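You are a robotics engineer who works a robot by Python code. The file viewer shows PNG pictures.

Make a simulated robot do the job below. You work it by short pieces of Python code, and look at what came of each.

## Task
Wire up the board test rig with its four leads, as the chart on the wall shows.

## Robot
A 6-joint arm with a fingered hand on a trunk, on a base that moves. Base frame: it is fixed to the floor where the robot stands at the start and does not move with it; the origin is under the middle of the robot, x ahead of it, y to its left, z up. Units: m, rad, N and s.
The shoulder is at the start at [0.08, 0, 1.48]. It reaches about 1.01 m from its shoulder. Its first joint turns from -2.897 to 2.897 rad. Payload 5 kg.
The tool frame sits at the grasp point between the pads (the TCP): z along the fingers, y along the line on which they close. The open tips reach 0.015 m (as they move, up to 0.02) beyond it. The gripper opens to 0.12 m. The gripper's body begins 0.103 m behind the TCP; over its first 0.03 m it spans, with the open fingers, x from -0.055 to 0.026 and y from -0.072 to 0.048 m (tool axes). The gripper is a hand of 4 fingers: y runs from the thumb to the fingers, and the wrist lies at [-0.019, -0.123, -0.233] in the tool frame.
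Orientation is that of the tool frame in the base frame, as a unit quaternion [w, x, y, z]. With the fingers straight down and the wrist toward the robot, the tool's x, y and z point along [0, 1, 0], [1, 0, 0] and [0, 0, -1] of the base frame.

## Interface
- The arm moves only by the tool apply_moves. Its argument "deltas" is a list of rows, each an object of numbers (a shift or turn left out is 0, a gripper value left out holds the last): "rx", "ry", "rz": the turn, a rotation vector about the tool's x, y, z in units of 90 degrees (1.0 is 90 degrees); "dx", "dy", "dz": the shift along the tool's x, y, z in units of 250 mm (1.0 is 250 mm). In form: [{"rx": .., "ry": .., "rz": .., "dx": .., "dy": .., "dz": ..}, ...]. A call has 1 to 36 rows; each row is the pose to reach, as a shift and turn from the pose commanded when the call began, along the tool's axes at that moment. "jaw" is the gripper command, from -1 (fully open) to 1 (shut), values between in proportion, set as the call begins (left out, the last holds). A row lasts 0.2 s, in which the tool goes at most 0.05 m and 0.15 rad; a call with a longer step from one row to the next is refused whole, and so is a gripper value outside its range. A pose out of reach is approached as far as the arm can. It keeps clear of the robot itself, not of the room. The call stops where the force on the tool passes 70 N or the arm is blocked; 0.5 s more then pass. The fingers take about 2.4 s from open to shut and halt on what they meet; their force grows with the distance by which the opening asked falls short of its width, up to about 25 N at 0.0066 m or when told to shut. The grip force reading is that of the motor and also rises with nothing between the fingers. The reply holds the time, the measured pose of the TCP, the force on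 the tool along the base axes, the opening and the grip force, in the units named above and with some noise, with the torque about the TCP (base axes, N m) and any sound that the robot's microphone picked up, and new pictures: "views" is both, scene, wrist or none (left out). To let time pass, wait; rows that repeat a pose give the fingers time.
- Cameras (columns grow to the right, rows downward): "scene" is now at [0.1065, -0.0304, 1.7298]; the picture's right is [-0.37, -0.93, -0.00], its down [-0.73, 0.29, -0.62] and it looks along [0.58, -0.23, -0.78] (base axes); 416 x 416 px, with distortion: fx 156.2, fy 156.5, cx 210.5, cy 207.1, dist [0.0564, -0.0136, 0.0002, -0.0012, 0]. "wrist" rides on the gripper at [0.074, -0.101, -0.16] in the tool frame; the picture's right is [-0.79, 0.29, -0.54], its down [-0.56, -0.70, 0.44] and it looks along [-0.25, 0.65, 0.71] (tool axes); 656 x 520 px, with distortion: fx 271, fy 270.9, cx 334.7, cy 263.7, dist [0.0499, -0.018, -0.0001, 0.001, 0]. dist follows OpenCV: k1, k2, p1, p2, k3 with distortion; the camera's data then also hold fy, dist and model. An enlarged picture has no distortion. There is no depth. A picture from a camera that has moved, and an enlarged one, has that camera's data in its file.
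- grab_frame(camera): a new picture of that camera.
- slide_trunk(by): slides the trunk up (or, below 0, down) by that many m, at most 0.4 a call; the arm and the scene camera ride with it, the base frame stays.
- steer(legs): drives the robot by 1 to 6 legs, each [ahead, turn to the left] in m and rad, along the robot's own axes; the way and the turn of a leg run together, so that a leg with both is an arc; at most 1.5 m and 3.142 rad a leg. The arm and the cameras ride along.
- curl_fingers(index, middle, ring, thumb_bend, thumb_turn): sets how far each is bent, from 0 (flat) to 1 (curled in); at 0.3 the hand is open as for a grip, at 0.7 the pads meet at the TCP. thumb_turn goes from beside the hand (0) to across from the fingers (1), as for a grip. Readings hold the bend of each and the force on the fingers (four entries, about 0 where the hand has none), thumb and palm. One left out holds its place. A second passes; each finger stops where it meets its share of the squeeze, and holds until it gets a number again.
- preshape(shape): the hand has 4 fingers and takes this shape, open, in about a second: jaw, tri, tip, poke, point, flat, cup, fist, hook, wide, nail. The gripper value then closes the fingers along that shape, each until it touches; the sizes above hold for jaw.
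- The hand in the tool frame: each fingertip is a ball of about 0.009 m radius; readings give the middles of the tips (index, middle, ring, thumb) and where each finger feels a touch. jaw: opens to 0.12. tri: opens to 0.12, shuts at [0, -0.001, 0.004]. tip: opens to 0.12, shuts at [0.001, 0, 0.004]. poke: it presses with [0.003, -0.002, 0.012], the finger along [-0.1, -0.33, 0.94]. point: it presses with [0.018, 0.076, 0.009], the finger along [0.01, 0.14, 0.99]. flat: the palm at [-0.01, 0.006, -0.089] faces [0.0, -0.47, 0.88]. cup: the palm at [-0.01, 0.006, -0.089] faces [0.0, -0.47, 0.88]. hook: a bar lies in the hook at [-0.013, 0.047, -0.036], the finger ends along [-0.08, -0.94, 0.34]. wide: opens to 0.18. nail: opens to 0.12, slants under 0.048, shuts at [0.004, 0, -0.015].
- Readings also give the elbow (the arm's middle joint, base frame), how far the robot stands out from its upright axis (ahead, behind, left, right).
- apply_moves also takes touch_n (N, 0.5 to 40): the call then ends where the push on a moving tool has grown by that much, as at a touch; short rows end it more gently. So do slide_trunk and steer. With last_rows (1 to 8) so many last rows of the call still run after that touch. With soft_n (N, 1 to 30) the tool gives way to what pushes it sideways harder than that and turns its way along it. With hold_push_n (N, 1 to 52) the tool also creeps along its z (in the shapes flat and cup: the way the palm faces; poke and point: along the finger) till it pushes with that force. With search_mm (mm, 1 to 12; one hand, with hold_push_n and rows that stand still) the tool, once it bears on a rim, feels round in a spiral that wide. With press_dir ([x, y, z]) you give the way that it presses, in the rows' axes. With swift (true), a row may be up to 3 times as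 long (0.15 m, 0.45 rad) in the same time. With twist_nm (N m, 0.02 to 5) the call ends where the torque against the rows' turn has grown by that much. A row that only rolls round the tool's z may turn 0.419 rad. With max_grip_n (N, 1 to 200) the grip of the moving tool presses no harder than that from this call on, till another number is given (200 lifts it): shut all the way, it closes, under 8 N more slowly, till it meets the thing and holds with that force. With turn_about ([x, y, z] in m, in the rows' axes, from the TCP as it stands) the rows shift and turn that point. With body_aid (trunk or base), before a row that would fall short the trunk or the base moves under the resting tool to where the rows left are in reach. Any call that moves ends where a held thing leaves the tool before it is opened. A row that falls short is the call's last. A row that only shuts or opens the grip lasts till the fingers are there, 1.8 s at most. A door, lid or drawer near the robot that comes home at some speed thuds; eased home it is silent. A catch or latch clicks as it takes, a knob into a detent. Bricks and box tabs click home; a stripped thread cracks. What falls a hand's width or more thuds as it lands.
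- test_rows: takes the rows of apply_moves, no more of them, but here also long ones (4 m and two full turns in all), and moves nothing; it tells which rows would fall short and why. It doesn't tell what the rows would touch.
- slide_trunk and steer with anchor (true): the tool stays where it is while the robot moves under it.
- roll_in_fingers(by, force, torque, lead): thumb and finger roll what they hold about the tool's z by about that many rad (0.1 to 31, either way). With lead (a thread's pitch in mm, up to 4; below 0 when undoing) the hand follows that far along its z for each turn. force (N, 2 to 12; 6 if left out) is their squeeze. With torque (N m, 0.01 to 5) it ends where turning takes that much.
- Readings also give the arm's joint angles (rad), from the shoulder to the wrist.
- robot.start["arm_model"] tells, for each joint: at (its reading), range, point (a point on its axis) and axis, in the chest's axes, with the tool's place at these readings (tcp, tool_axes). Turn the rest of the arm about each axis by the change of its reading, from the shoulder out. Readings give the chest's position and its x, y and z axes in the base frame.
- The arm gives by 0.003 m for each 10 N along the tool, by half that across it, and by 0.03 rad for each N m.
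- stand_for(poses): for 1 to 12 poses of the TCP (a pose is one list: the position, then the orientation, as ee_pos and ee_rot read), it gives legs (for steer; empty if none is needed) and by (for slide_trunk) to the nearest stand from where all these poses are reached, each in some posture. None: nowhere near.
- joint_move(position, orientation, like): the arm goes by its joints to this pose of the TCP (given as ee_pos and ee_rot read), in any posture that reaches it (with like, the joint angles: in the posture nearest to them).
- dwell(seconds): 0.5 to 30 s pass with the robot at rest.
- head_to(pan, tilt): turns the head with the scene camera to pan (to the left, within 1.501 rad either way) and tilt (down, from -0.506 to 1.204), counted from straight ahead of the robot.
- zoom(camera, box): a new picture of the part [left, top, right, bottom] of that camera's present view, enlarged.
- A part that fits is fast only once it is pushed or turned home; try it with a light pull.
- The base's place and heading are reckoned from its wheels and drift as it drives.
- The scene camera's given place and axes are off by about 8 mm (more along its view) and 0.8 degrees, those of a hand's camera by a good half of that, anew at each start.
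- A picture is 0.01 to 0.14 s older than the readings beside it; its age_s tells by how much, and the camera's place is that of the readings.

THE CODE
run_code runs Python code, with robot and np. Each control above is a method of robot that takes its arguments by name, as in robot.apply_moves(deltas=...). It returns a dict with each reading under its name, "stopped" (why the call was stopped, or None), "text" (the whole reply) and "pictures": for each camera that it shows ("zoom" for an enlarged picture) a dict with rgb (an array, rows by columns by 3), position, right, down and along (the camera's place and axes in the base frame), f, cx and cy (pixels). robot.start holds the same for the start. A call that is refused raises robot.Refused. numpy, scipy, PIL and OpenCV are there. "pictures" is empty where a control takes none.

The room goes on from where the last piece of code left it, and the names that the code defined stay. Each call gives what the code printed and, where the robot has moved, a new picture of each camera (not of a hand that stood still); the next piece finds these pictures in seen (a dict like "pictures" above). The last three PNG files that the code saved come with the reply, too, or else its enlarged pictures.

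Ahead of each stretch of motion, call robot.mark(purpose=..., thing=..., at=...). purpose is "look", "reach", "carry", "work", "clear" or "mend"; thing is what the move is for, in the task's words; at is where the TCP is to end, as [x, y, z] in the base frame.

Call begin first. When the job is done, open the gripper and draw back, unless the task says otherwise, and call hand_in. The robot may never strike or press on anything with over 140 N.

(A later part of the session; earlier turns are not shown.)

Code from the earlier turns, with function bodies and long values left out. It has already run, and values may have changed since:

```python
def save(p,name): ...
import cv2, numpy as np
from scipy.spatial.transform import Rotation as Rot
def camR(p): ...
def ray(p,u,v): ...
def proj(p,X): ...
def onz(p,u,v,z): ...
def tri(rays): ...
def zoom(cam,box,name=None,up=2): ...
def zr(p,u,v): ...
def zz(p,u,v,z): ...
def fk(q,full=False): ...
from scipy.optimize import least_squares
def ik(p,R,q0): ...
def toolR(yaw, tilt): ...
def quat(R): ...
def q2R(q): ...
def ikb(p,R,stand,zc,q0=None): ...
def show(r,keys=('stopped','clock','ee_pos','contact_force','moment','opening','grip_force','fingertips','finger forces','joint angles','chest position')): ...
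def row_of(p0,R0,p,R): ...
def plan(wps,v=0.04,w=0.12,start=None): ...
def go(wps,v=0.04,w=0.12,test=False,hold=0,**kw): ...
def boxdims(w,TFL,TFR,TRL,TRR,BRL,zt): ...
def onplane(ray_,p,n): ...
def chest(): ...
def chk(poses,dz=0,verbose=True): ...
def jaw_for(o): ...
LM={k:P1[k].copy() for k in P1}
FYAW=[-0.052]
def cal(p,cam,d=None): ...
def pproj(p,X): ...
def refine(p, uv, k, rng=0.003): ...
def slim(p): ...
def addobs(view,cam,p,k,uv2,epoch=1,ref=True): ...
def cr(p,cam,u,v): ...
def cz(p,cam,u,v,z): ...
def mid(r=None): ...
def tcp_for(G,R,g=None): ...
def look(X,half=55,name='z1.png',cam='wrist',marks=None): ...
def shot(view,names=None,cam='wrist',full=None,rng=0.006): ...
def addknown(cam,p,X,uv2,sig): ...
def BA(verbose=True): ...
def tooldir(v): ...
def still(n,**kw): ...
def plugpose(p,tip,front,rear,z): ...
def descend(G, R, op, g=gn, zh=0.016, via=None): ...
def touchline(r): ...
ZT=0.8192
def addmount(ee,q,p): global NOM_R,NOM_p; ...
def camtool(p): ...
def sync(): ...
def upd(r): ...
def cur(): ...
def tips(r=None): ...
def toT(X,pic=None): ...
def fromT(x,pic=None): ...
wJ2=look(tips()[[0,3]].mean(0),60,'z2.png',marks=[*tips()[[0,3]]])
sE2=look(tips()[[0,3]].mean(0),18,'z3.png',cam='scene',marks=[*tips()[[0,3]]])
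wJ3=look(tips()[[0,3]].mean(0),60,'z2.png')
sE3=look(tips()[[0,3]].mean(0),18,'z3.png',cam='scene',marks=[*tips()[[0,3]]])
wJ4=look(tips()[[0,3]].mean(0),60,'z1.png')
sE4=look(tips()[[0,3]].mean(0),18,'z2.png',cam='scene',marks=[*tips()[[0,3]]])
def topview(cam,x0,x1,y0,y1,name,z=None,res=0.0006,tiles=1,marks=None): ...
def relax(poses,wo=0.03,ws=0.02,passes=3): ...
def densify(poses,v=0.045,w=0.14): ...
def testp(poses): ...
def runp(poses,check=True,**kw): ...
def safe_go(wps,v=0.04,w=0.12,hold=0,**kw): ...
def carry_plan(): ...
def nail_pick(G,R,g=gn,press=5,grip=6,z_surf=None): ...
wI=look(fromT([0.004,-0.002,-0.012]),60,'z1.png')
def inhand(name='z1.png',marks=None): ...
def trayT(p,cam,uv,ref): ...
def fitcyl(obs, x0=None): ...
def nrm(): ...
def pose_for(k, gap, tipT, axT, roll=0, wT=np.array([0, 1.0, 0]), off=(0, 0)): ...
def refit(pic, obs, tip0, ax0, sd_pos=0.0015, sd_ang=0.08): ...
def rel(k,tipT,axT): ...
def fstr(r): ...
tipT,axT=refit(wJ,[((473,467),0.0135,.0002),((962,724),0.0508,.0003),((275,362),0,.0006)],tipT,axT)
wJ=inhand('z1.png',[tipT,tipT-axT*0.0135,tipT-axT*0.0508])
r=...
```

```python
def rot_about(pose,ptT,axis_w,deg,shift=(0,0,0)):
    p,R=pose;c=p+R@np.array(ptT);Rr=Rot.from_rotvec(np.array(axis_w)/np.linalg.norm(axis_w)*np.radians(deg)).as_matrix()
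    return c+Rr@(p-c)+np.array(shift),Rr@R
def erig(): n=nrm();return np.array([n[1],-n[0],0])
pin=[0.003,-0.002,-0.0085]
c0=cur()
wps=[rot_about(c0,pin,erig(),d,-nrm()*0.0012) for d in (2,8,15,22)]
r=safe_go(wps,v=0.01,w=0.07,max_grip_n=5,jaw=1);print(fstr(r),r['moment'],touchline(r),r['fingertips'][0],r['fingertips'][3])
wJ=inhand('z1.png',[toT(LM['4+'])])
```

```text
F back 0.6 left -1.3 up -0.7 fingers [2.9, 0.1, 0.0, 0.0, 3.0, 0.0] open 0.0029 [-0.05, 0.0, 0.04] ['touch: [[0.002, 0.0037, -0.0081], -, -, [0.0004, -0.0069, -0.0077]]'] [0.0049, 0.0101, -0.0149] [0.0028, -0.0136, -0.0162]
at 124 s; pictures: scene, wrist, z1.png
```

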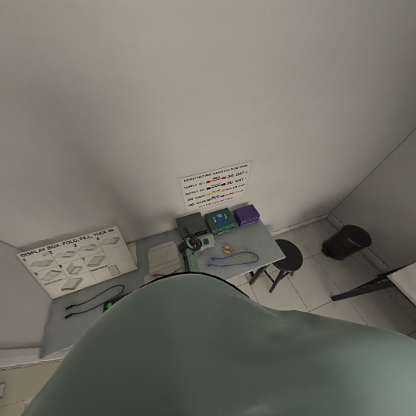

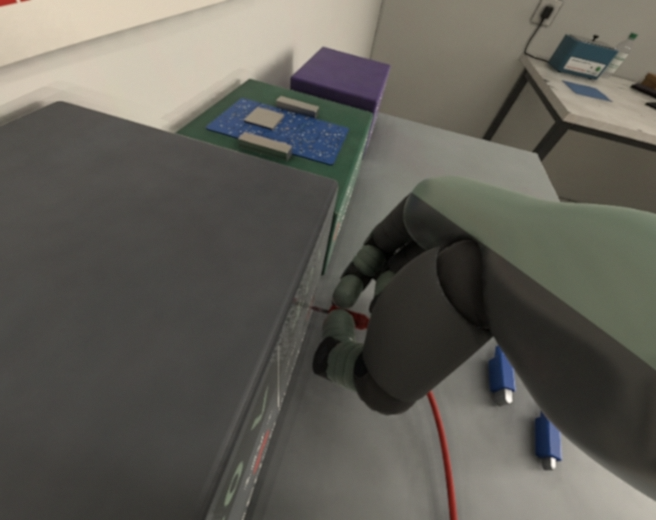

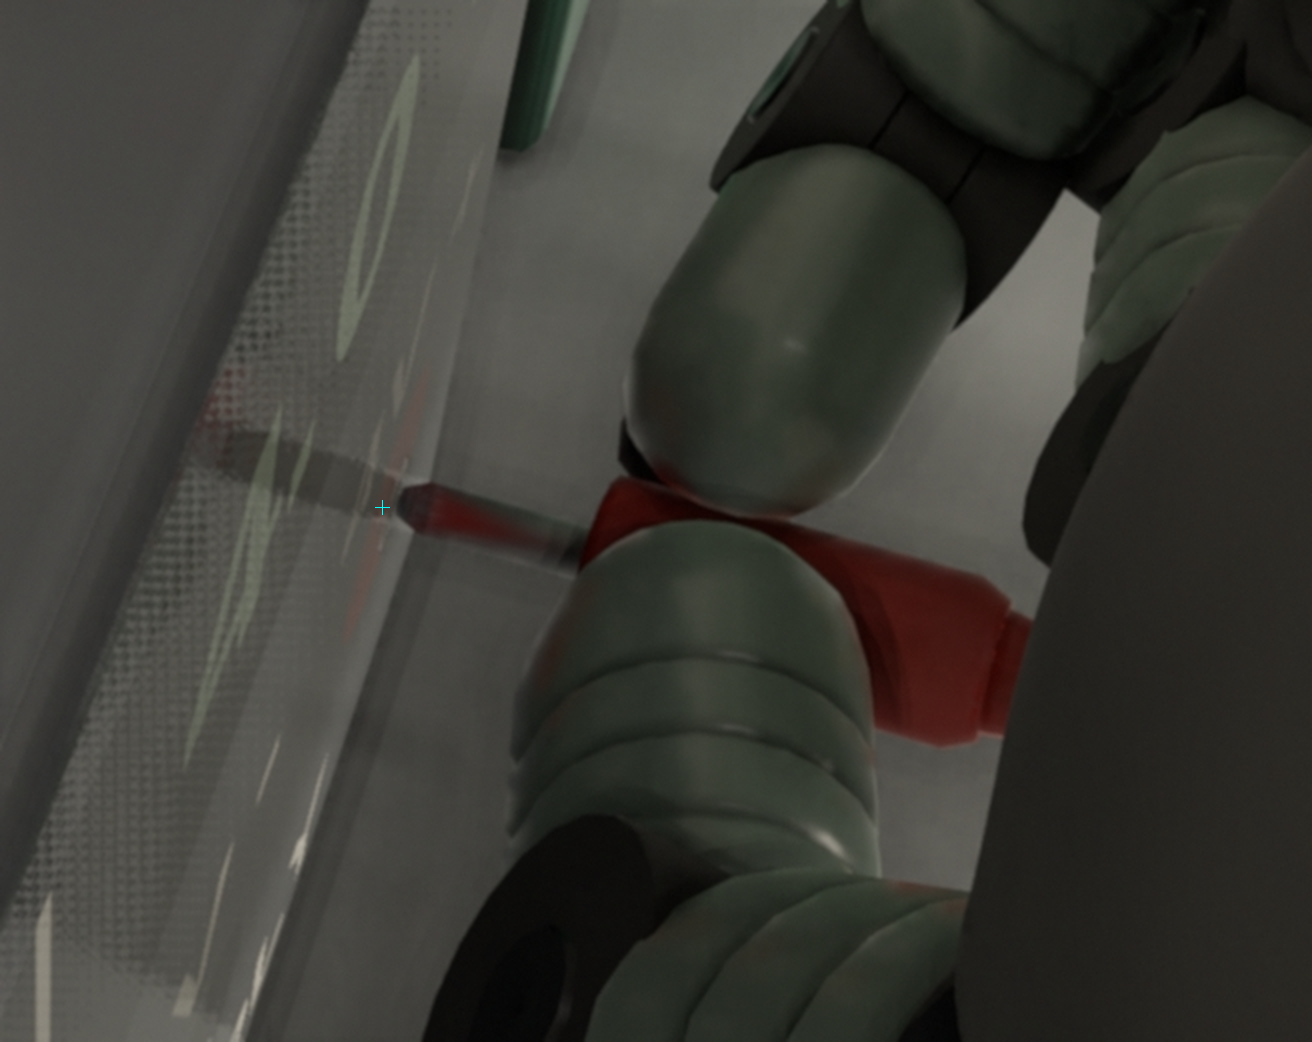

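```python
c0=cur();pin=[0.002,-0.002,-0.007]
wps=[rot_about(c0,pin,erig(),d,nrm()*0.0006) for d in (3,10,17)]
r=safe_go(wps,v=0.01,w=0.07,max_grip_n=6,jaw=1);print(fstr(r),r['moment'],touchline(r),r['fingertips'][0],r['fingertips'][3])
wJ=inhand('z1.png',[toT(LM['4+'])])
wJb=look(LM['4+']-nrm()*0.005,30,'z2.png')
sE=look(LM['4+']-nrm()*0.02,18,'z3.png',cam='scene',marks=[LM['4+']])
```

```text
F back 0.4 left -0.3 up -0.5 fingers [3.0, 0.1, 0.0, 0.0, 2.8, 0.0] open 0.0031 [0.0, 0.02, -0.01] ['touch: [[0.0013, 0.004, -0.008], -, -, [-0.0001, -0.0069, -0.0063]]'] [0.0049, 0.0101, -0.0149] [0.0028, -0.0136, -0.0162]
at 125 s; pictures: scene, wrist, z1.png, z2.png, z3.png
```

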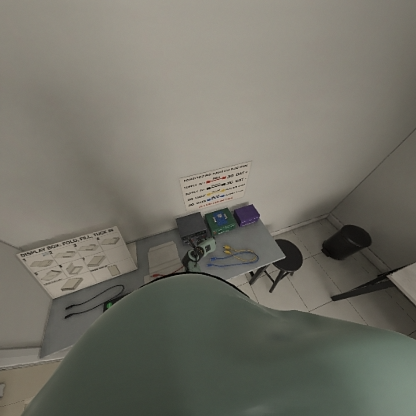

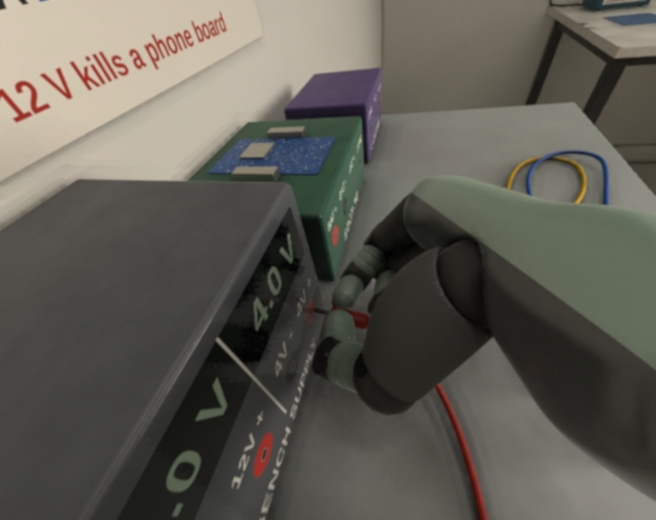

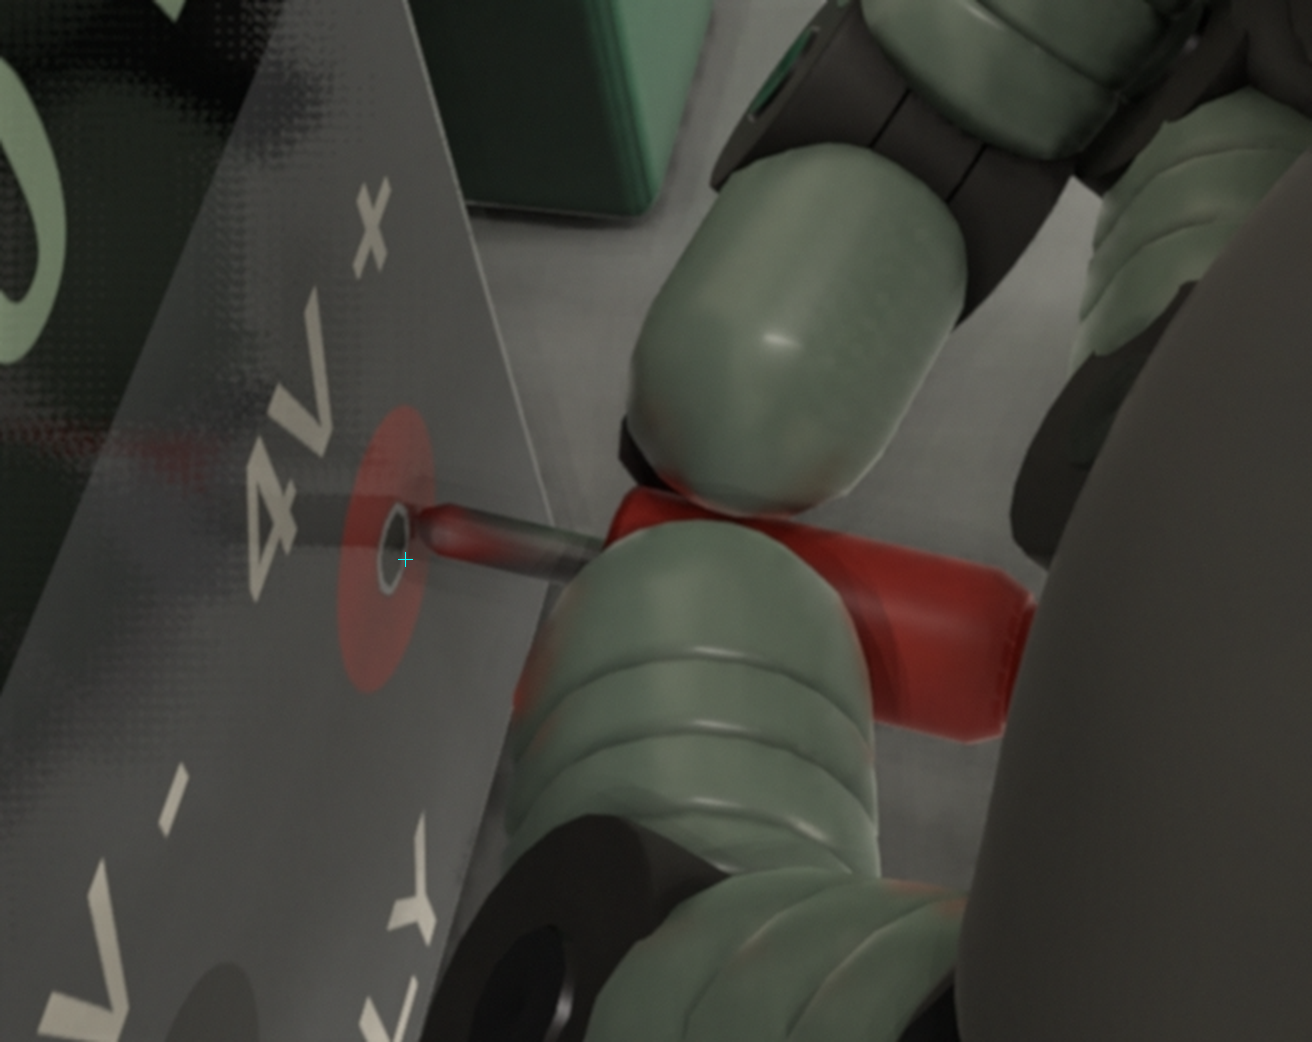

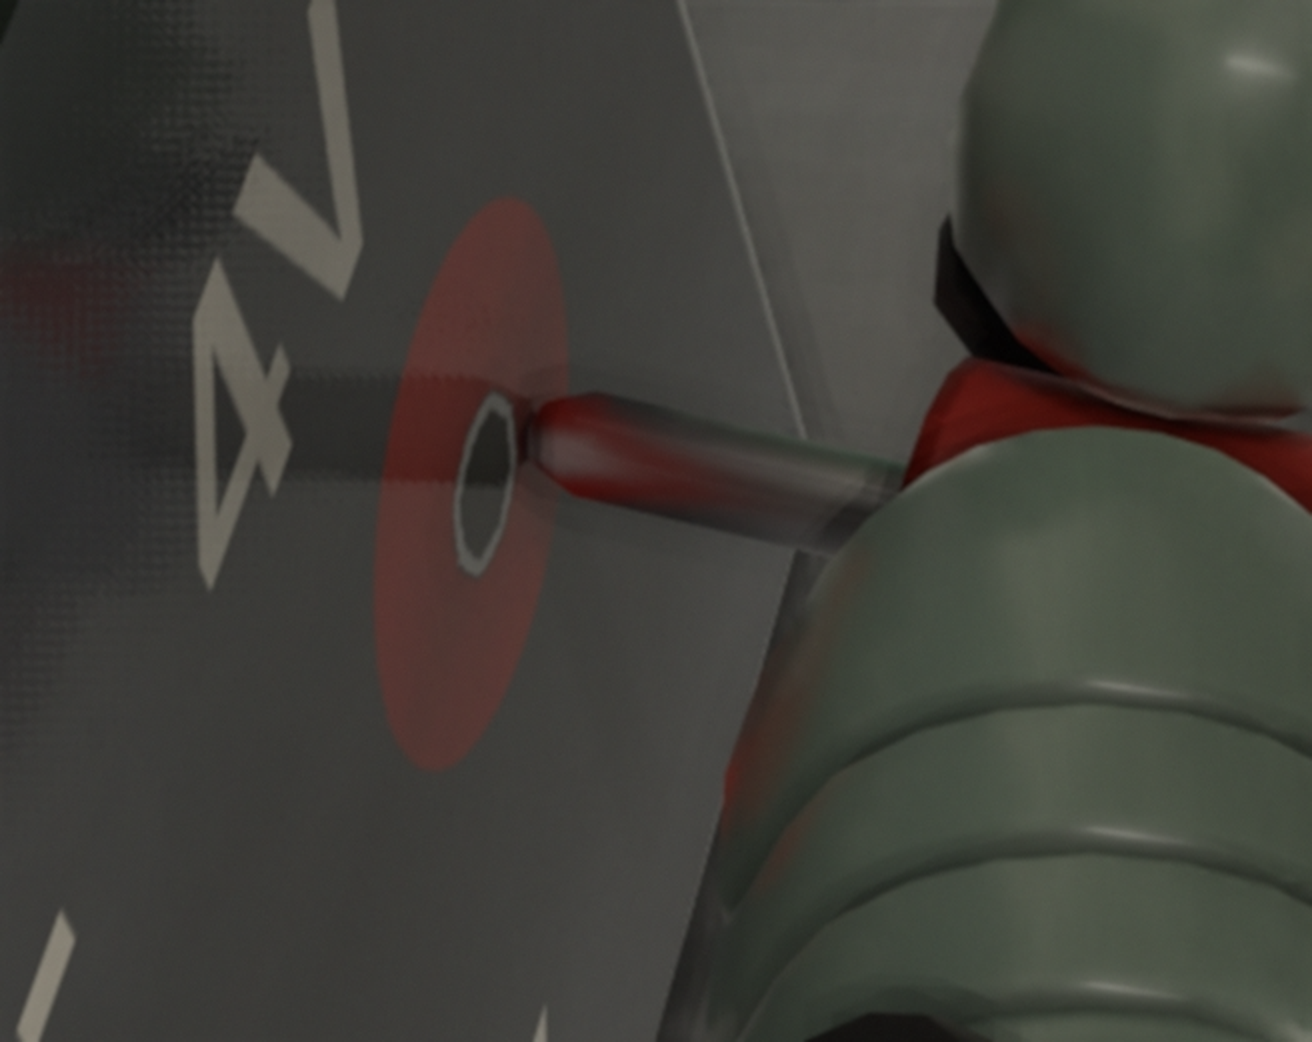

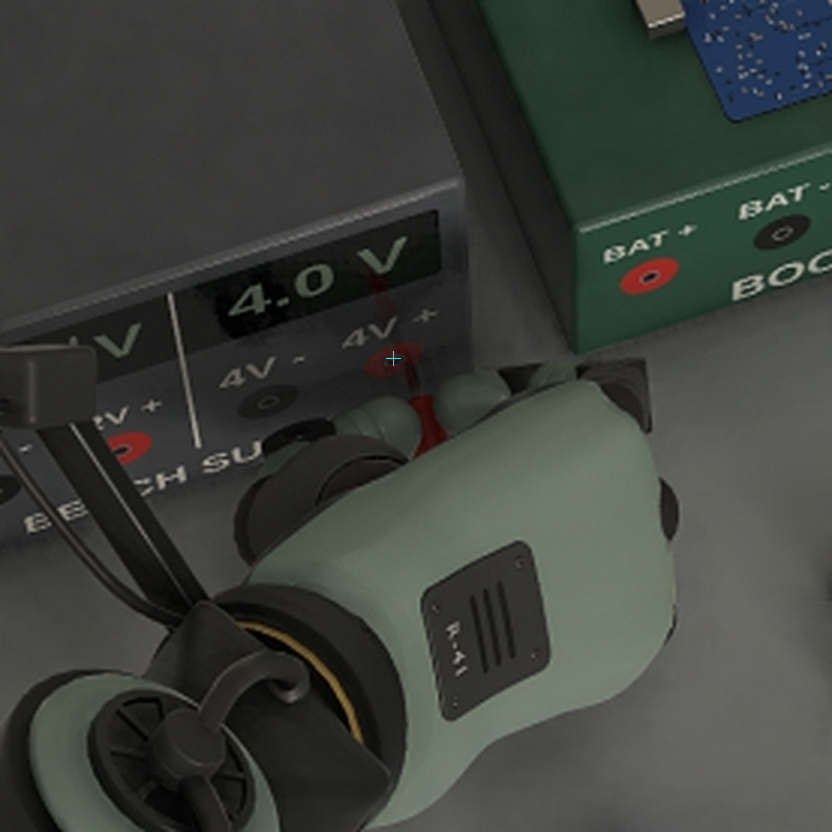

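```python
def face_off(p,uv_tip,uv_sock,k,cam='wrist'):
    A=onplane(cr(p,cam,*uv_tip),LM[k],nrm());B=onplane(cr(p,cam,*uv_sock),LM[k],nrm());d=A-B
    print('tip - socket: left %.1f up %.1f mm'%(-d@erig()*1e3,d[2]*1e3),'socket vs fit',((B-LM[k])*1e3).round(1));return d
d=face_off(wJb,(527,432),(484,484),'4+')
face_off(sE,(403,363),(393,358),'4+','scene')
addobs('w12','wrist',wJ,'4+',(393,549));shot('w12',names=['12+','4-','B+'],rng=0.005);BA()
d=face_off(wJb,(527,432),(484,484),'4+')
tipW=onplane(cr(wJb,'wrist',527,432),LM['4+'],nrm())
def axis_from(tipW,obs):
    def f(x):
        a=np.array([np.cos(x[0])*np.cos(x[1]),np.sin(x[0])*np.cos(x[1]),np.sin(x[1])]);r=[]
        for (o,dd),s,sg in obs: r+=list(np.cross(tipW-a*s-o,dd)/sg)
        return np.array(r)
    s=least_squares(f,[FYAW[0],0]);print('axis yaw rel, pitch',np.degrees(s.x-[FYAW[0],0]).round(1),'rms',np.sqrt(np.mean(s.fun**2)).round(2))
    x=s.x;return np.array([np.cos(x[0])*np.cos(x[1]),np.sin(x[0])*np.cos(x[1]),np.sin(x[1])])
aW=axis_from(tipW,[(cr(wJ,'wrist',1012,668),0.0405,.0003),(cr(sE,'scene',421,399),0.0135,.0005)])
print('pinch',((fromT([0.001,-0.0015,-0.007])-tipW)*1e3).round(1))
```

```text
tip - socket: left -3.4 up -2.3 mm socket vs fit [0.1 0.9 2.6]
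tip - socket: left -2.8 up -5.0 mm socket vs fit [-0.  -0.1  0.2]
weak w12 4+ 0.36
w12 {'12+': (0.83, 0.0035, [-14.6, -2.6]), '4-': (0.26, 0.0032, [-10.0, -3.3]), 'B+': (0.79, 0.003, [-4.3, -7.1])}
rms 0.24 wrist [ 0.0003  0.0032  0.004   0.002  -0.0026 -0.0056] sd [0.0004 0.0003 0.0006 0.0006 0.0009 0.0008] 
scene [ 0.0014  0.004  -0.0021 -0.0088 -0.0059  0.0065] base [ 0.0012  0.0071 -0.003 ] jit [0.0007 0.0007 0.0007 0.0011 0.0013 0.0008] known [-0.9  0.1  0.4 -0.5  0.1 -1.1 -0.   0.2]
12+ [ 0.8393 -0.4596  0.857 ] [0.0005 0.0004 0.0008]
4+ [ 0.834  -0.5417  0.8571] [0.0005 0.0004 0.0008]
4- [ 0.8363 -0.5037  0.857 ] [0.0005 0.0004 0.0008]
B+ [ 0.829  -0.6206  0.8569] [0.0005 0.0004 0.0008]
B- [ 0.8261 -0.6626  0.8569] [0.0005 0.0004 0.0008]
DATA [ 0.8231 -0.7088  0.8569] [0.0005 0.0004 0.0008]
FU [ 0.8143 -0.8387  0.8573] [0.0005 0.0003 0.0007]
PC [ 0.8112 -0.8867  0.8573] [0.0005 0.0003 0.0007]
PH [ 0.8081 -0.9347  0.8573] [0.0004 0.0004 0.0007]
UART [ 0.8204 -0.7507  0.8569] [0.0004 0.0003 0.0008]
bad []
tip - socket: left -3.4 up -2.3 mm socket vs fit [0.  0.3 1. ]
axis yaw rel, pitch [ 4.6 19.9] rms 0.32
pinch [-19.7   2.3  -1.4]
at 125 s; pictures: 329_zoom.png, 330_zoom.png, 331_zoom.png
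```

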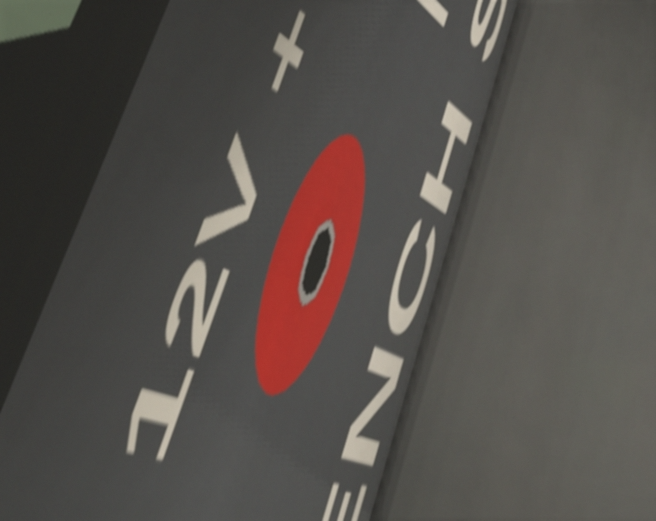

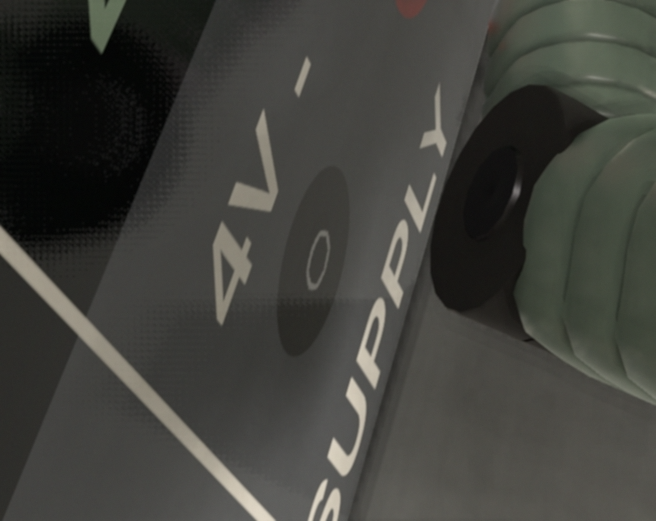

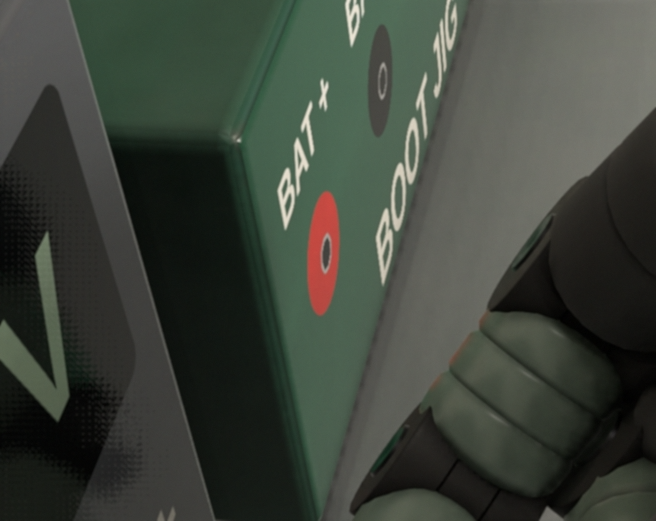

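```python
from scipy.ndimage import map_coordinates, gaussian_filter
def edgepts(p,A,B,chan,n=7,rng=7):
    # snap points on the segment A-B (pixels of the 2x picture) to the strongest edge across it
    I=p['rgb'].astype(float)
    C={'red':I[...,0]-I[...,1],'blue':I[...,2]-I[...,0],'yellow':I[...,0]-I[...,2],'grey':I.mean(2)}[chan]
    C=gaussian_filter(C,0.7);A=(np.array(A)+.5)/2-.5;B=(np.array(B)+.5)/2-.5
    t=(B-A)/np.linalg.norm(B-A);nn=np.array([-t[1],t[0]]);out=[]
    for s in np.linspace(0,1,n):
        c=A+(B-A)*s;ds=np.arange(-rng/2,rng/2+.01,0.1)
        prof=np.mean([map_coordinates(C,[(c+t*k)[1]+ds*nn[1],(c+t*k)[0]+ds*nn[0]],order=3) for k in (-2,-1,0,1,2)],0)
        g_=np.abs(np.gradient(prof));w=np.clip(g_-0.6*g_.max(),0,None);out.append((c+nn*(w@ds/w.sum())+.5)*2-.5)
    return out
def linedist(o,d,P,a):
    c=np.cross(d,a);return abs((P-o)@c)/np.linalg.norm(c)
# diameter from the picture with the plug on the table
E0=edgepts(wI,(495,369),(570,401),'red')+edgepts(wI,(770,489),(815,511),'red')+edgepts(wI,(420,529),(510,570),'red')
r0=[cr(wI,'wrist',*e) for e in E0]
def f0(x):
    P=np.array([x[0],-0.53,ZT+x[2]]);a=np.array([np.cos(x[1]),np.sin(x[1]),0]);return [(linedist(o,d,P,a)-x[2])*1e3 for o,d in r0]
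s=least_squares(f0,[0.744,1.6,0.0053],x_scale=[.001,.02,.001]);RB=s.x[2];print('radius',RB,np.abs(s.fun).max())
E1=edgepts(wJ,(810,526),(990,568),'red')+edgepts(wJ,(885,722),(955,739),'red')+edgepts(wJ,(645,489),(665,494),'red',n=3)
r1=[cr(wJ,'wrist',*e) for e in E1]
pm=fromT([0.0006,-0.0015,-0.007])
def f1(x):
    a=np.array([np.cos(x[0])*np.cos(x[1]),np.sin(x[0])*np.cos(x[1]),np.sin(x[1])])
    return np.r_[[(linedist(o,d,tipW+x[2:5],a)-RB)/0.00006 for o,d in r1],x[2:5]/[0.0003,0.0003,0.0007],np.cross(pm-tipW-x[2:5],a)/0.001]
s=least_squares(f1,[FYAW[0],0,0,0,0],x_scale=[.02,.02,.001,.001,.001]);print(np.degrees(s.x[:2]-[FYAW[0],0]),s.x[2:]*1e3,s.fun.round(1))
```

```text
radius 0.005437860511173122 0.03268963623417106
[-3.3062  5.2195] [-0.0004  0.0003  0.0255] [ 0.1 -0.4 -0.   0.2  0.   0.2 -0.1 -0.1 -0.1 -0.1  0.  -0.1  0.2  0.1  1.1  1.3 -2.5 -0.   0.   0.   0.   0.2  0.1]
at 125 s; pictures: none, as the robot has not moved
```

```python
x=s.x;aW=np.array([np.cos(x[0])*np.cos(x[1]),np.sin(x[0])*np.cos(x[1]),np.sin(x[1])])
sockW=onplane(cr(wJb,'wrist',484,484),LM['4+'],nrm());print((sockW-LM['4+'])*1e3)
LM['4+']=sockW.copy()
tipT=toT(tipW);axT=cur()[1].T@aW;print(tipT,axT,rel('4+',tipT,axT))
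p,R=cur();tgt=pose_for('4+',0.002,tipT,axT)
r=safe_go([(p-nrm()*0.0025,R),tgt],v=0.002,w=0.03,max_grip_n=9,jaw=1,hold=1);print(rel('4+',tipT,axT),fstr(r),touchline(r))
wJ=inhand('z1.png',[toT(LM['4+']),tipT])
wJb=look(LM['4+']-nrm()*0.005,30,'z2.png')
sE=look(LM['4+']-nrm()*0.01,12,'z3.png',cam='scene')
```

```text
[0.0204 0.3138 1.0267]
[ 0.0168 -0.0019  0.0051] [ 0.8056 -0.0156  0.5923] depth 0.0 left -3.4 up -2.3 mm; yaw -3.3 pitch 5.2
depth -1.9 left 0.9 up 0.6 mm; yaw -0.1 pitch 0.3 F back 0.5 left -0.1 up 0.0 fingers [3.3, 0.0, 0.1, 0.0, 3.3, 0.0] open 0.0032 ['touch: [[0.0032, 0.0041, -0.0075], -, -, [0.0009, -0.0073, -0.0074]]']
at 127 s; pictures: scene, wrist, z1.png, z2.png, z3.png
```

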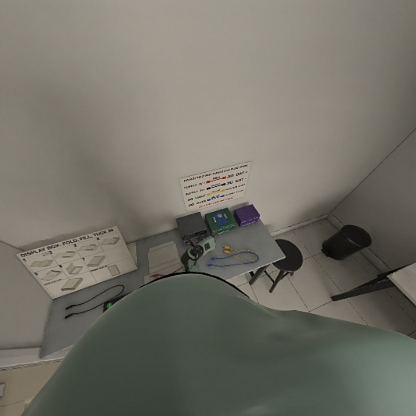

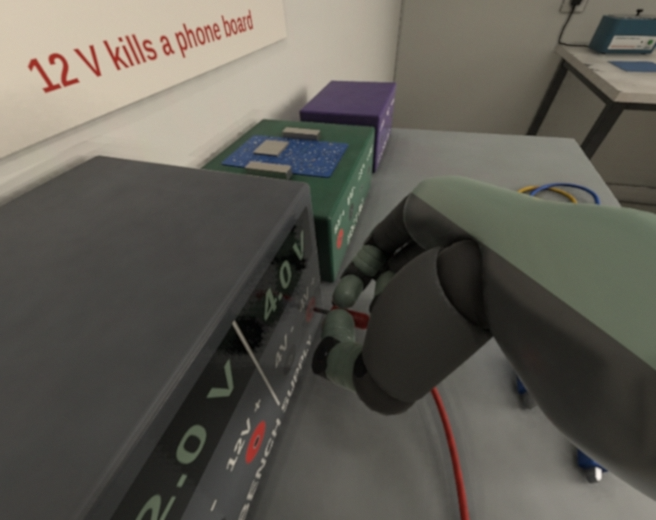

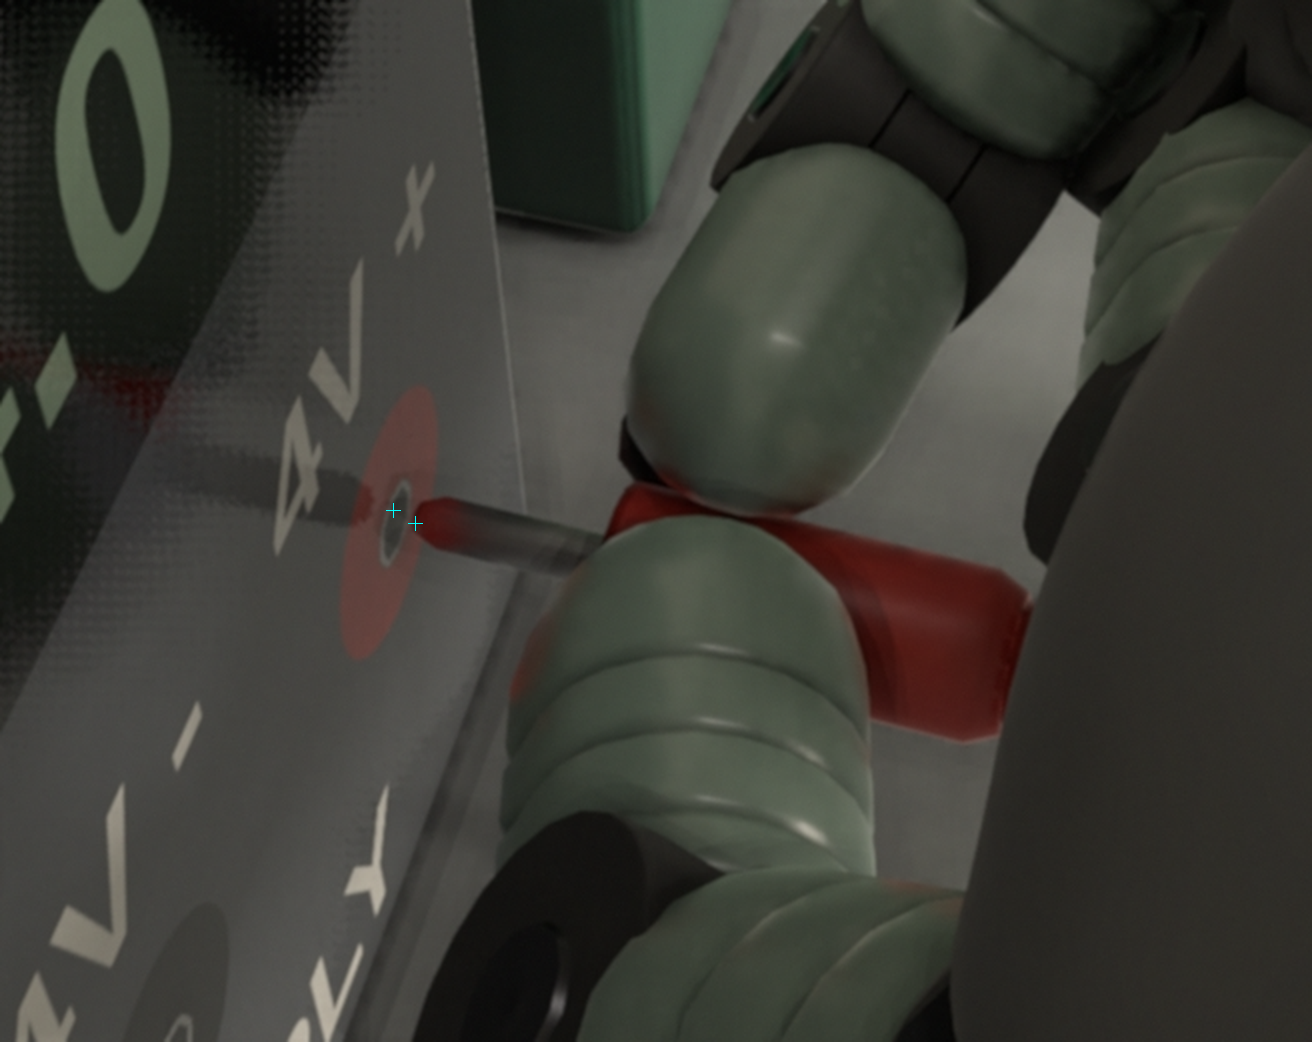

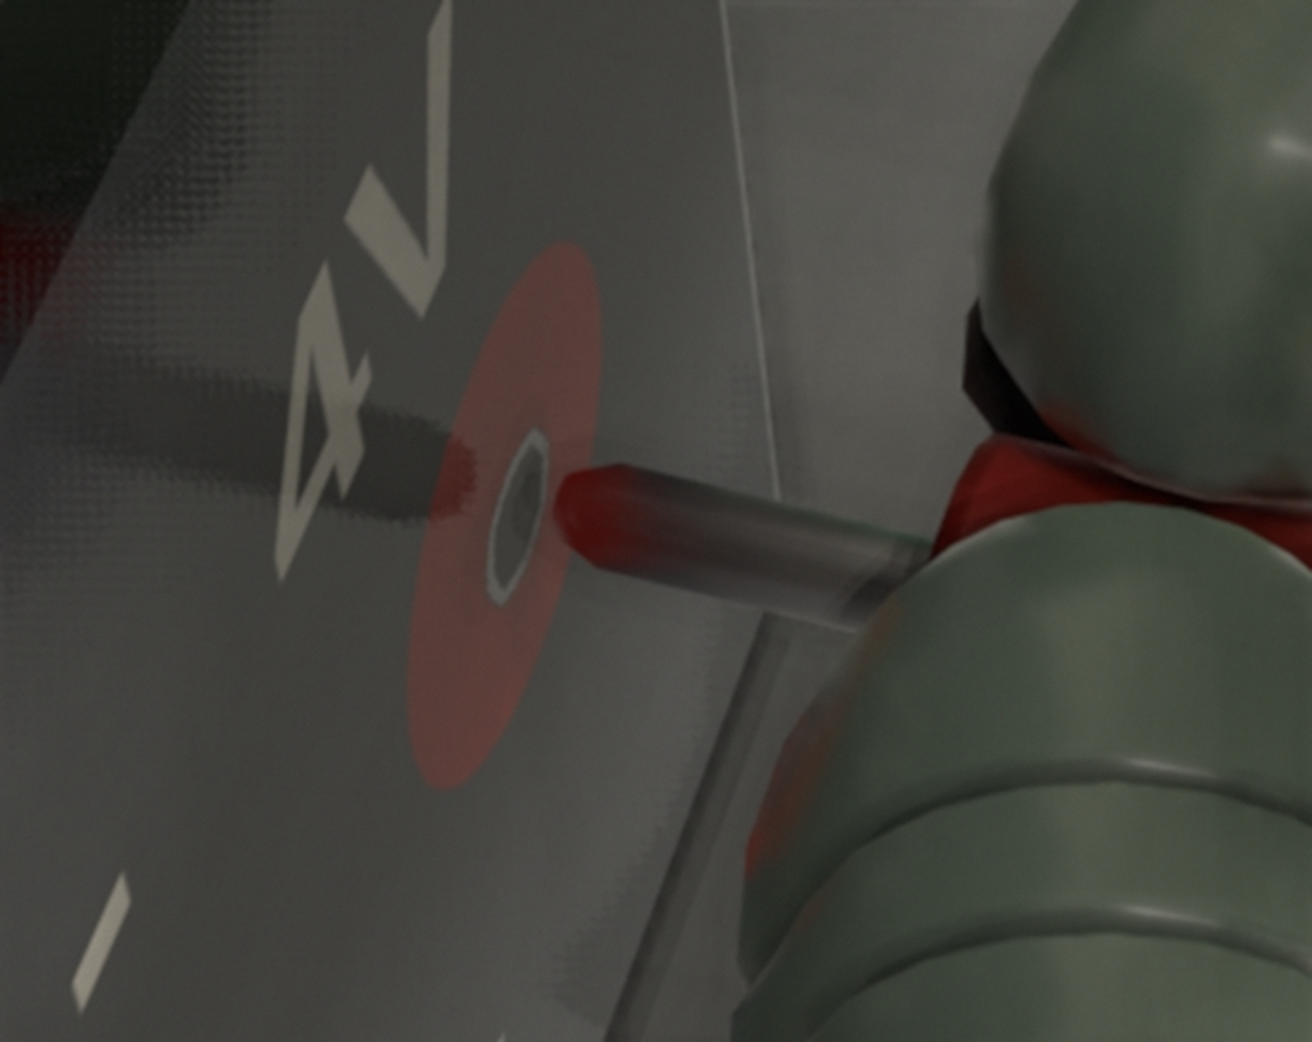

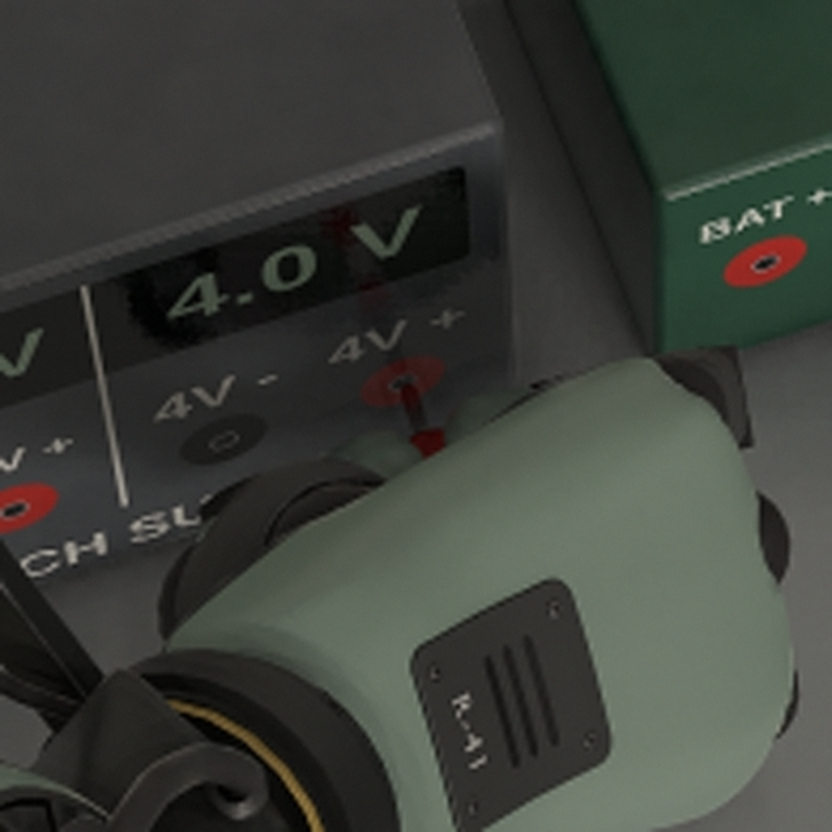

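```python
d=face_off(wJb,(516,491.5),(518,517),'4+')
p,R=cur()
r=go([(p-d,R),(p-d+nrm()*0.009,R)],v=0.0015,touch_n=3);print(rel('4+',tipT,axT),fstr(r),touchline(r))
wJ=inhand('z1.png',[tipT])
```

```text
tip - socket: left -0.2 up 1.2 mm socket vs fit [-0.  -0.  -1.6]
depth 6.3 left 1.0 up -2.0 mm; yaw -0.1 pitch 0.3 F back 1.8 left -0.1 up -0.7 fingers [4.0, 0.0, 0.0, 0.0, 3.9, 0.0] open 0.003 ['touch: [[0.001, 0.0041, -0.0079], -, -, [0.0001, -0.0073, -0.0077]]']
at 129 s; pictures: scene, wrist, z1.png
```

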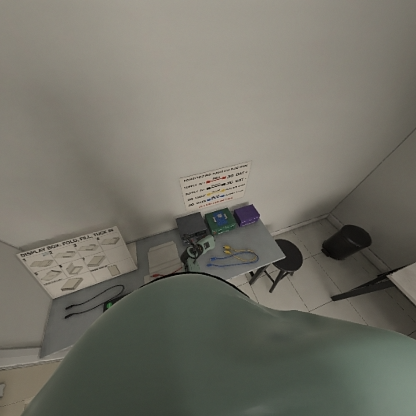

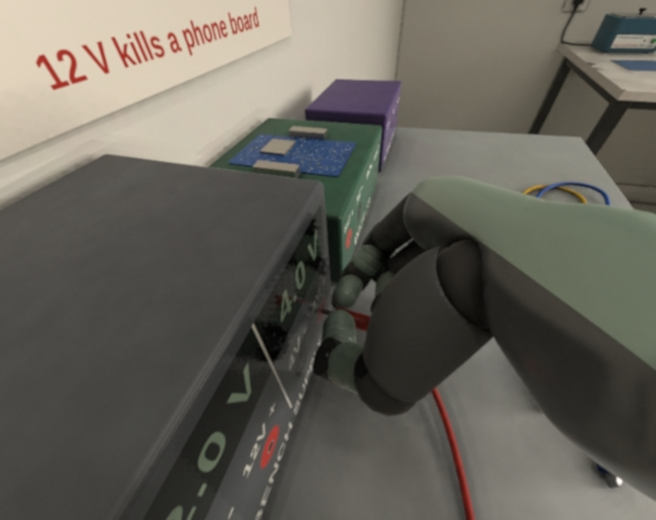

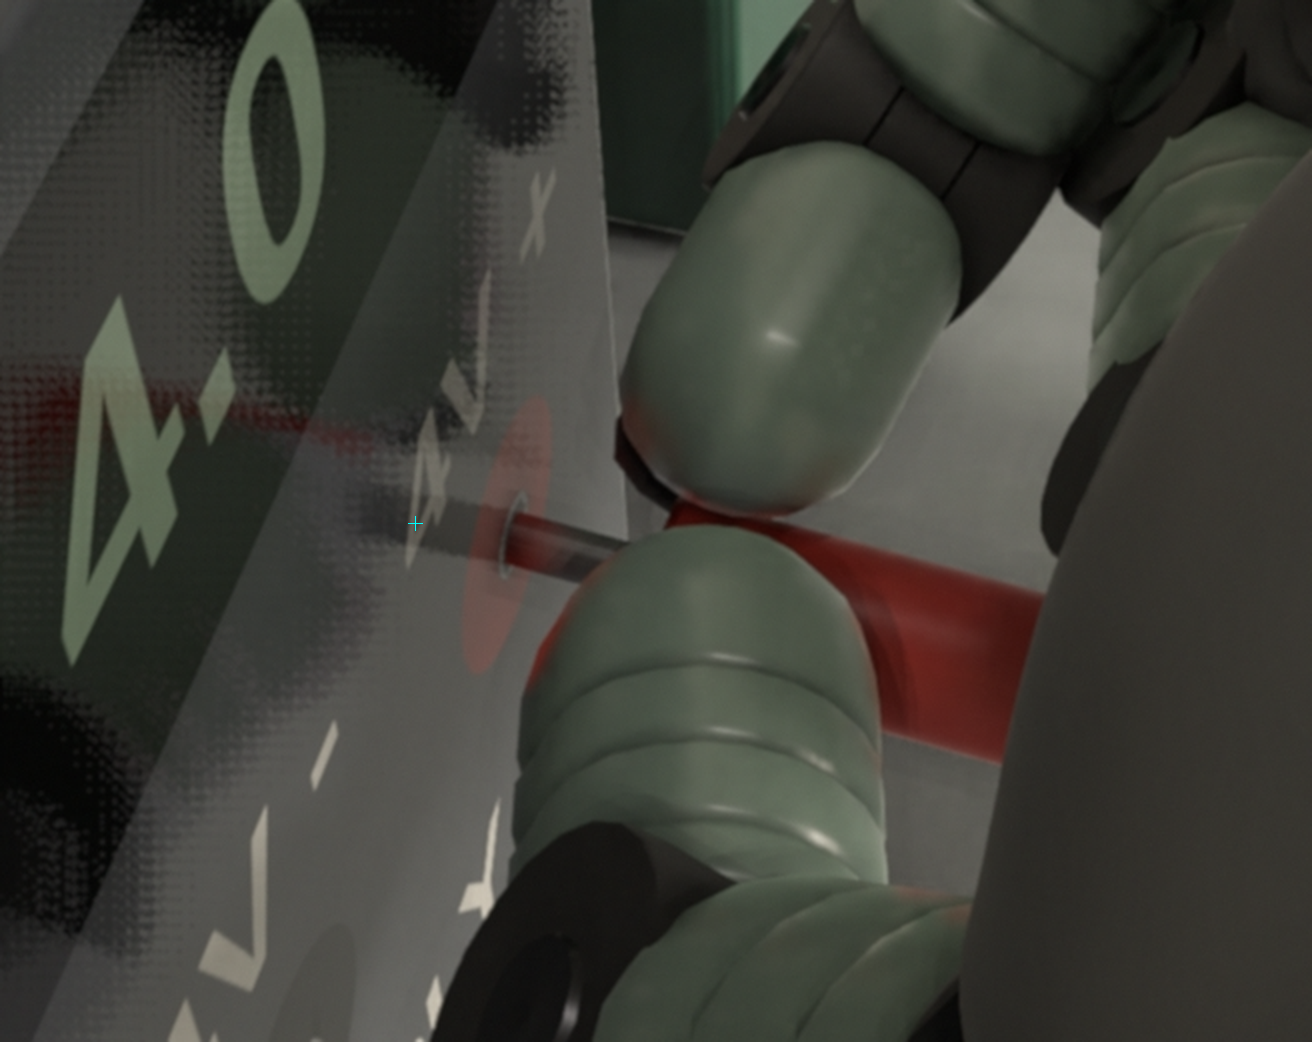

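```python
def fit_in_socket(p,uv_sock,k,E,pm=None):
    S_=onplane(cr(p,'wrist',*uv_sock),LM[k],nrm());rs=[cr(p,'wrist',*e) for e in E]
    def f(x):
        a=np.array([np.cos(x[0])*np.cos(x[1]),np.sin(x[0])*np.cos(x[1]),np.sin(x[1])])
        r=[(linedist(o,d,S_+x[2:5],a)-RB)/0.00006 for o,d in rs]+list(x[2:5]/[0.0003,0.0003,0.0006])
        if pm is not None: r+=list(np.cross(pm-S_-x[2:5],a)/0.001)
        return np.array(r)
    s=least_squares(f,[FYAW[0],0,0,0,0],x_scale=[.02,.02,.001,.001,.001]);print('yaw,pitch',np.degrees(s.x[:2]-[FYAW[0],0]).round(1),'socket',((S_-LM[k])*1e3).round(1),'rms',np.sqrt(np.mean(s.fun**2)).round(2))
    return S_,s.x
E=edgepts(wJ,(830,542),(1035,593),'red')+edgepts(wJ,(895,737),(995,762),'red')
S_,x=fit_in_socket(wJ,(514,535),'4+',E,fromT([0.0005,-0.0016,-0.0078]))
pm=fromT([0.0005,-0.0016,-0.0078]);print('pinch from socket: back %.1f left %.1f up %.1f'%((S_-pm)@nrm()*1e3,-(pm-S_)@erig()*1e3,(pm-S_)[2]*1e3))
```

```text
yaw,pitch [-2.1  1.2] socket [-0.  -0.2 -2.6] rms 0.51
pinch from socket: back 14.5 left 1.2 up 1.3
at 129 s; pictures: none, as the robot has not moved
```

```python
p,R=cur()
r=safe_go([(p-nrm()*0.005,R)],v=0.0015,max_grip_n=1.5,jaw=1);print(rel('4+',tipT,axT),fstr(r),touchline(r))
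wJ=inhand('z1.png',[tipT])
```

```text
depth 3.2 left -0.3 up -1.9 mm; yaw -0.1 pitch 0.3 F back -0.8 left 0.1 up 0.4 fingers [1.6, 0.0, 0.0, 0.1, 1.6, 0.0] open 0.0035 ['touch: [[0.0015, 0.0025, -0.009], -, -, [0.0007, -0.0063, -0.0079]]']
at 131 s; pictures: scene, wrist, z1.png
```

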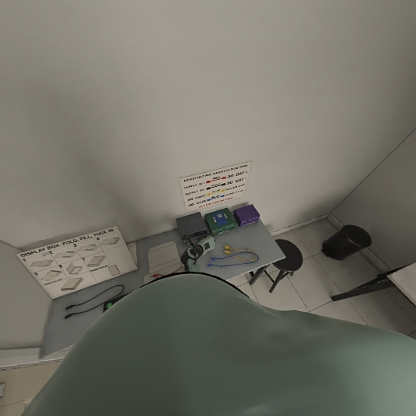

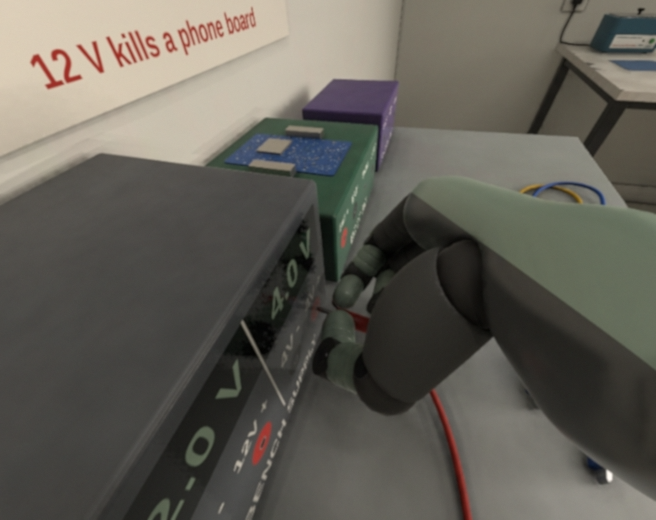

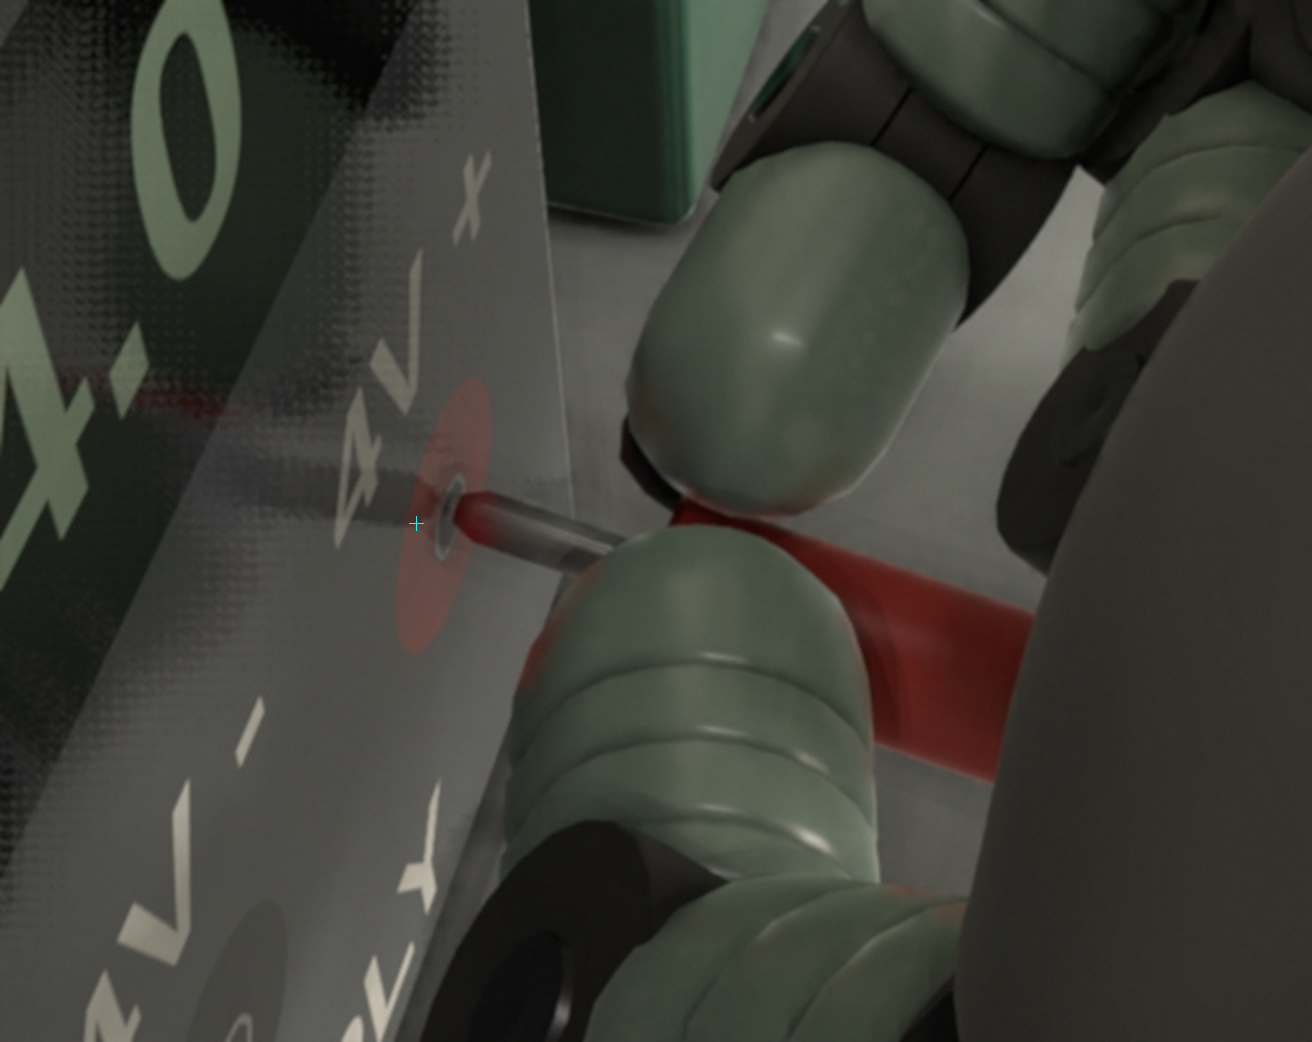

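```python
for nm,uvs in {'mDIP':[(472,537),(470,552),(603,450)],'mPIP':[(608,500),(625,513),(632,333)]}.items():
    print(nm,*tri([trayT(s_,'scene',uv,w_) for uv,s_,w_ in zip(uvs,(sE2,sE3,sE4),(wJ2,wJ3,wJ4))]))
Rd=toolR(-4,28);gd=np.array([0.0036,-0.001,-0.0155])
Gd=np.array([0.797,-0.475,0.])
robot.mark(purpose='mend',thing='red plug, set down to grip it anew',at=[float(x) for x in tcp_for(Gd+[0,0,0.83],Rd,gd)])
p,R=cur()
r=safe_go([(p-nrm()*0.012,R),(tcp_for(Gd+[0,-0.012,0.852],Rd,gd),Rd),(tcp_for(Gd+[0,0,0.838],Rd,gd),Rd)],v=0.012,max_grip_n=5,jaw=1)
r=go([(tcp_for(Gd+[0,0,0.826],Rd,gd),Rd)],v=0.0025,touch_n=2);print(r['contact_force'],r['moment'],r['finger forces'],tips()[[0,3]],touchline(r))
wJ=inhand('z1.png')
```

```text
mDIP [ 0.0011 -0.0043 -0.0511] [0.0005, 0.0003, 0.0004]
mPIP [-0.0021  0.0277 -0.0381] [0.0006, 0.0005, 0.0003]
STOPPED stopped in row 5: the force on the tool changed by as much as was asked; the commanded pose now lies on the row's line, as far along as the tool got
[-0.8, -0.1, -0.1] [0.0, 0.0, 0.04] [3.3, 0.0, 0.0, 0.0, 2.6, 0.0] [[ 0.7957 -0.4857  0.8323]
 [ 0.795  -0.4647  0.8329]] ['touch: [[0.0024, 0.0026, -0.0092], -, -, [0.0006, -0.0058, -0.0093]]']
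at 135 s; pictures: scene, wrist, z1.png
```

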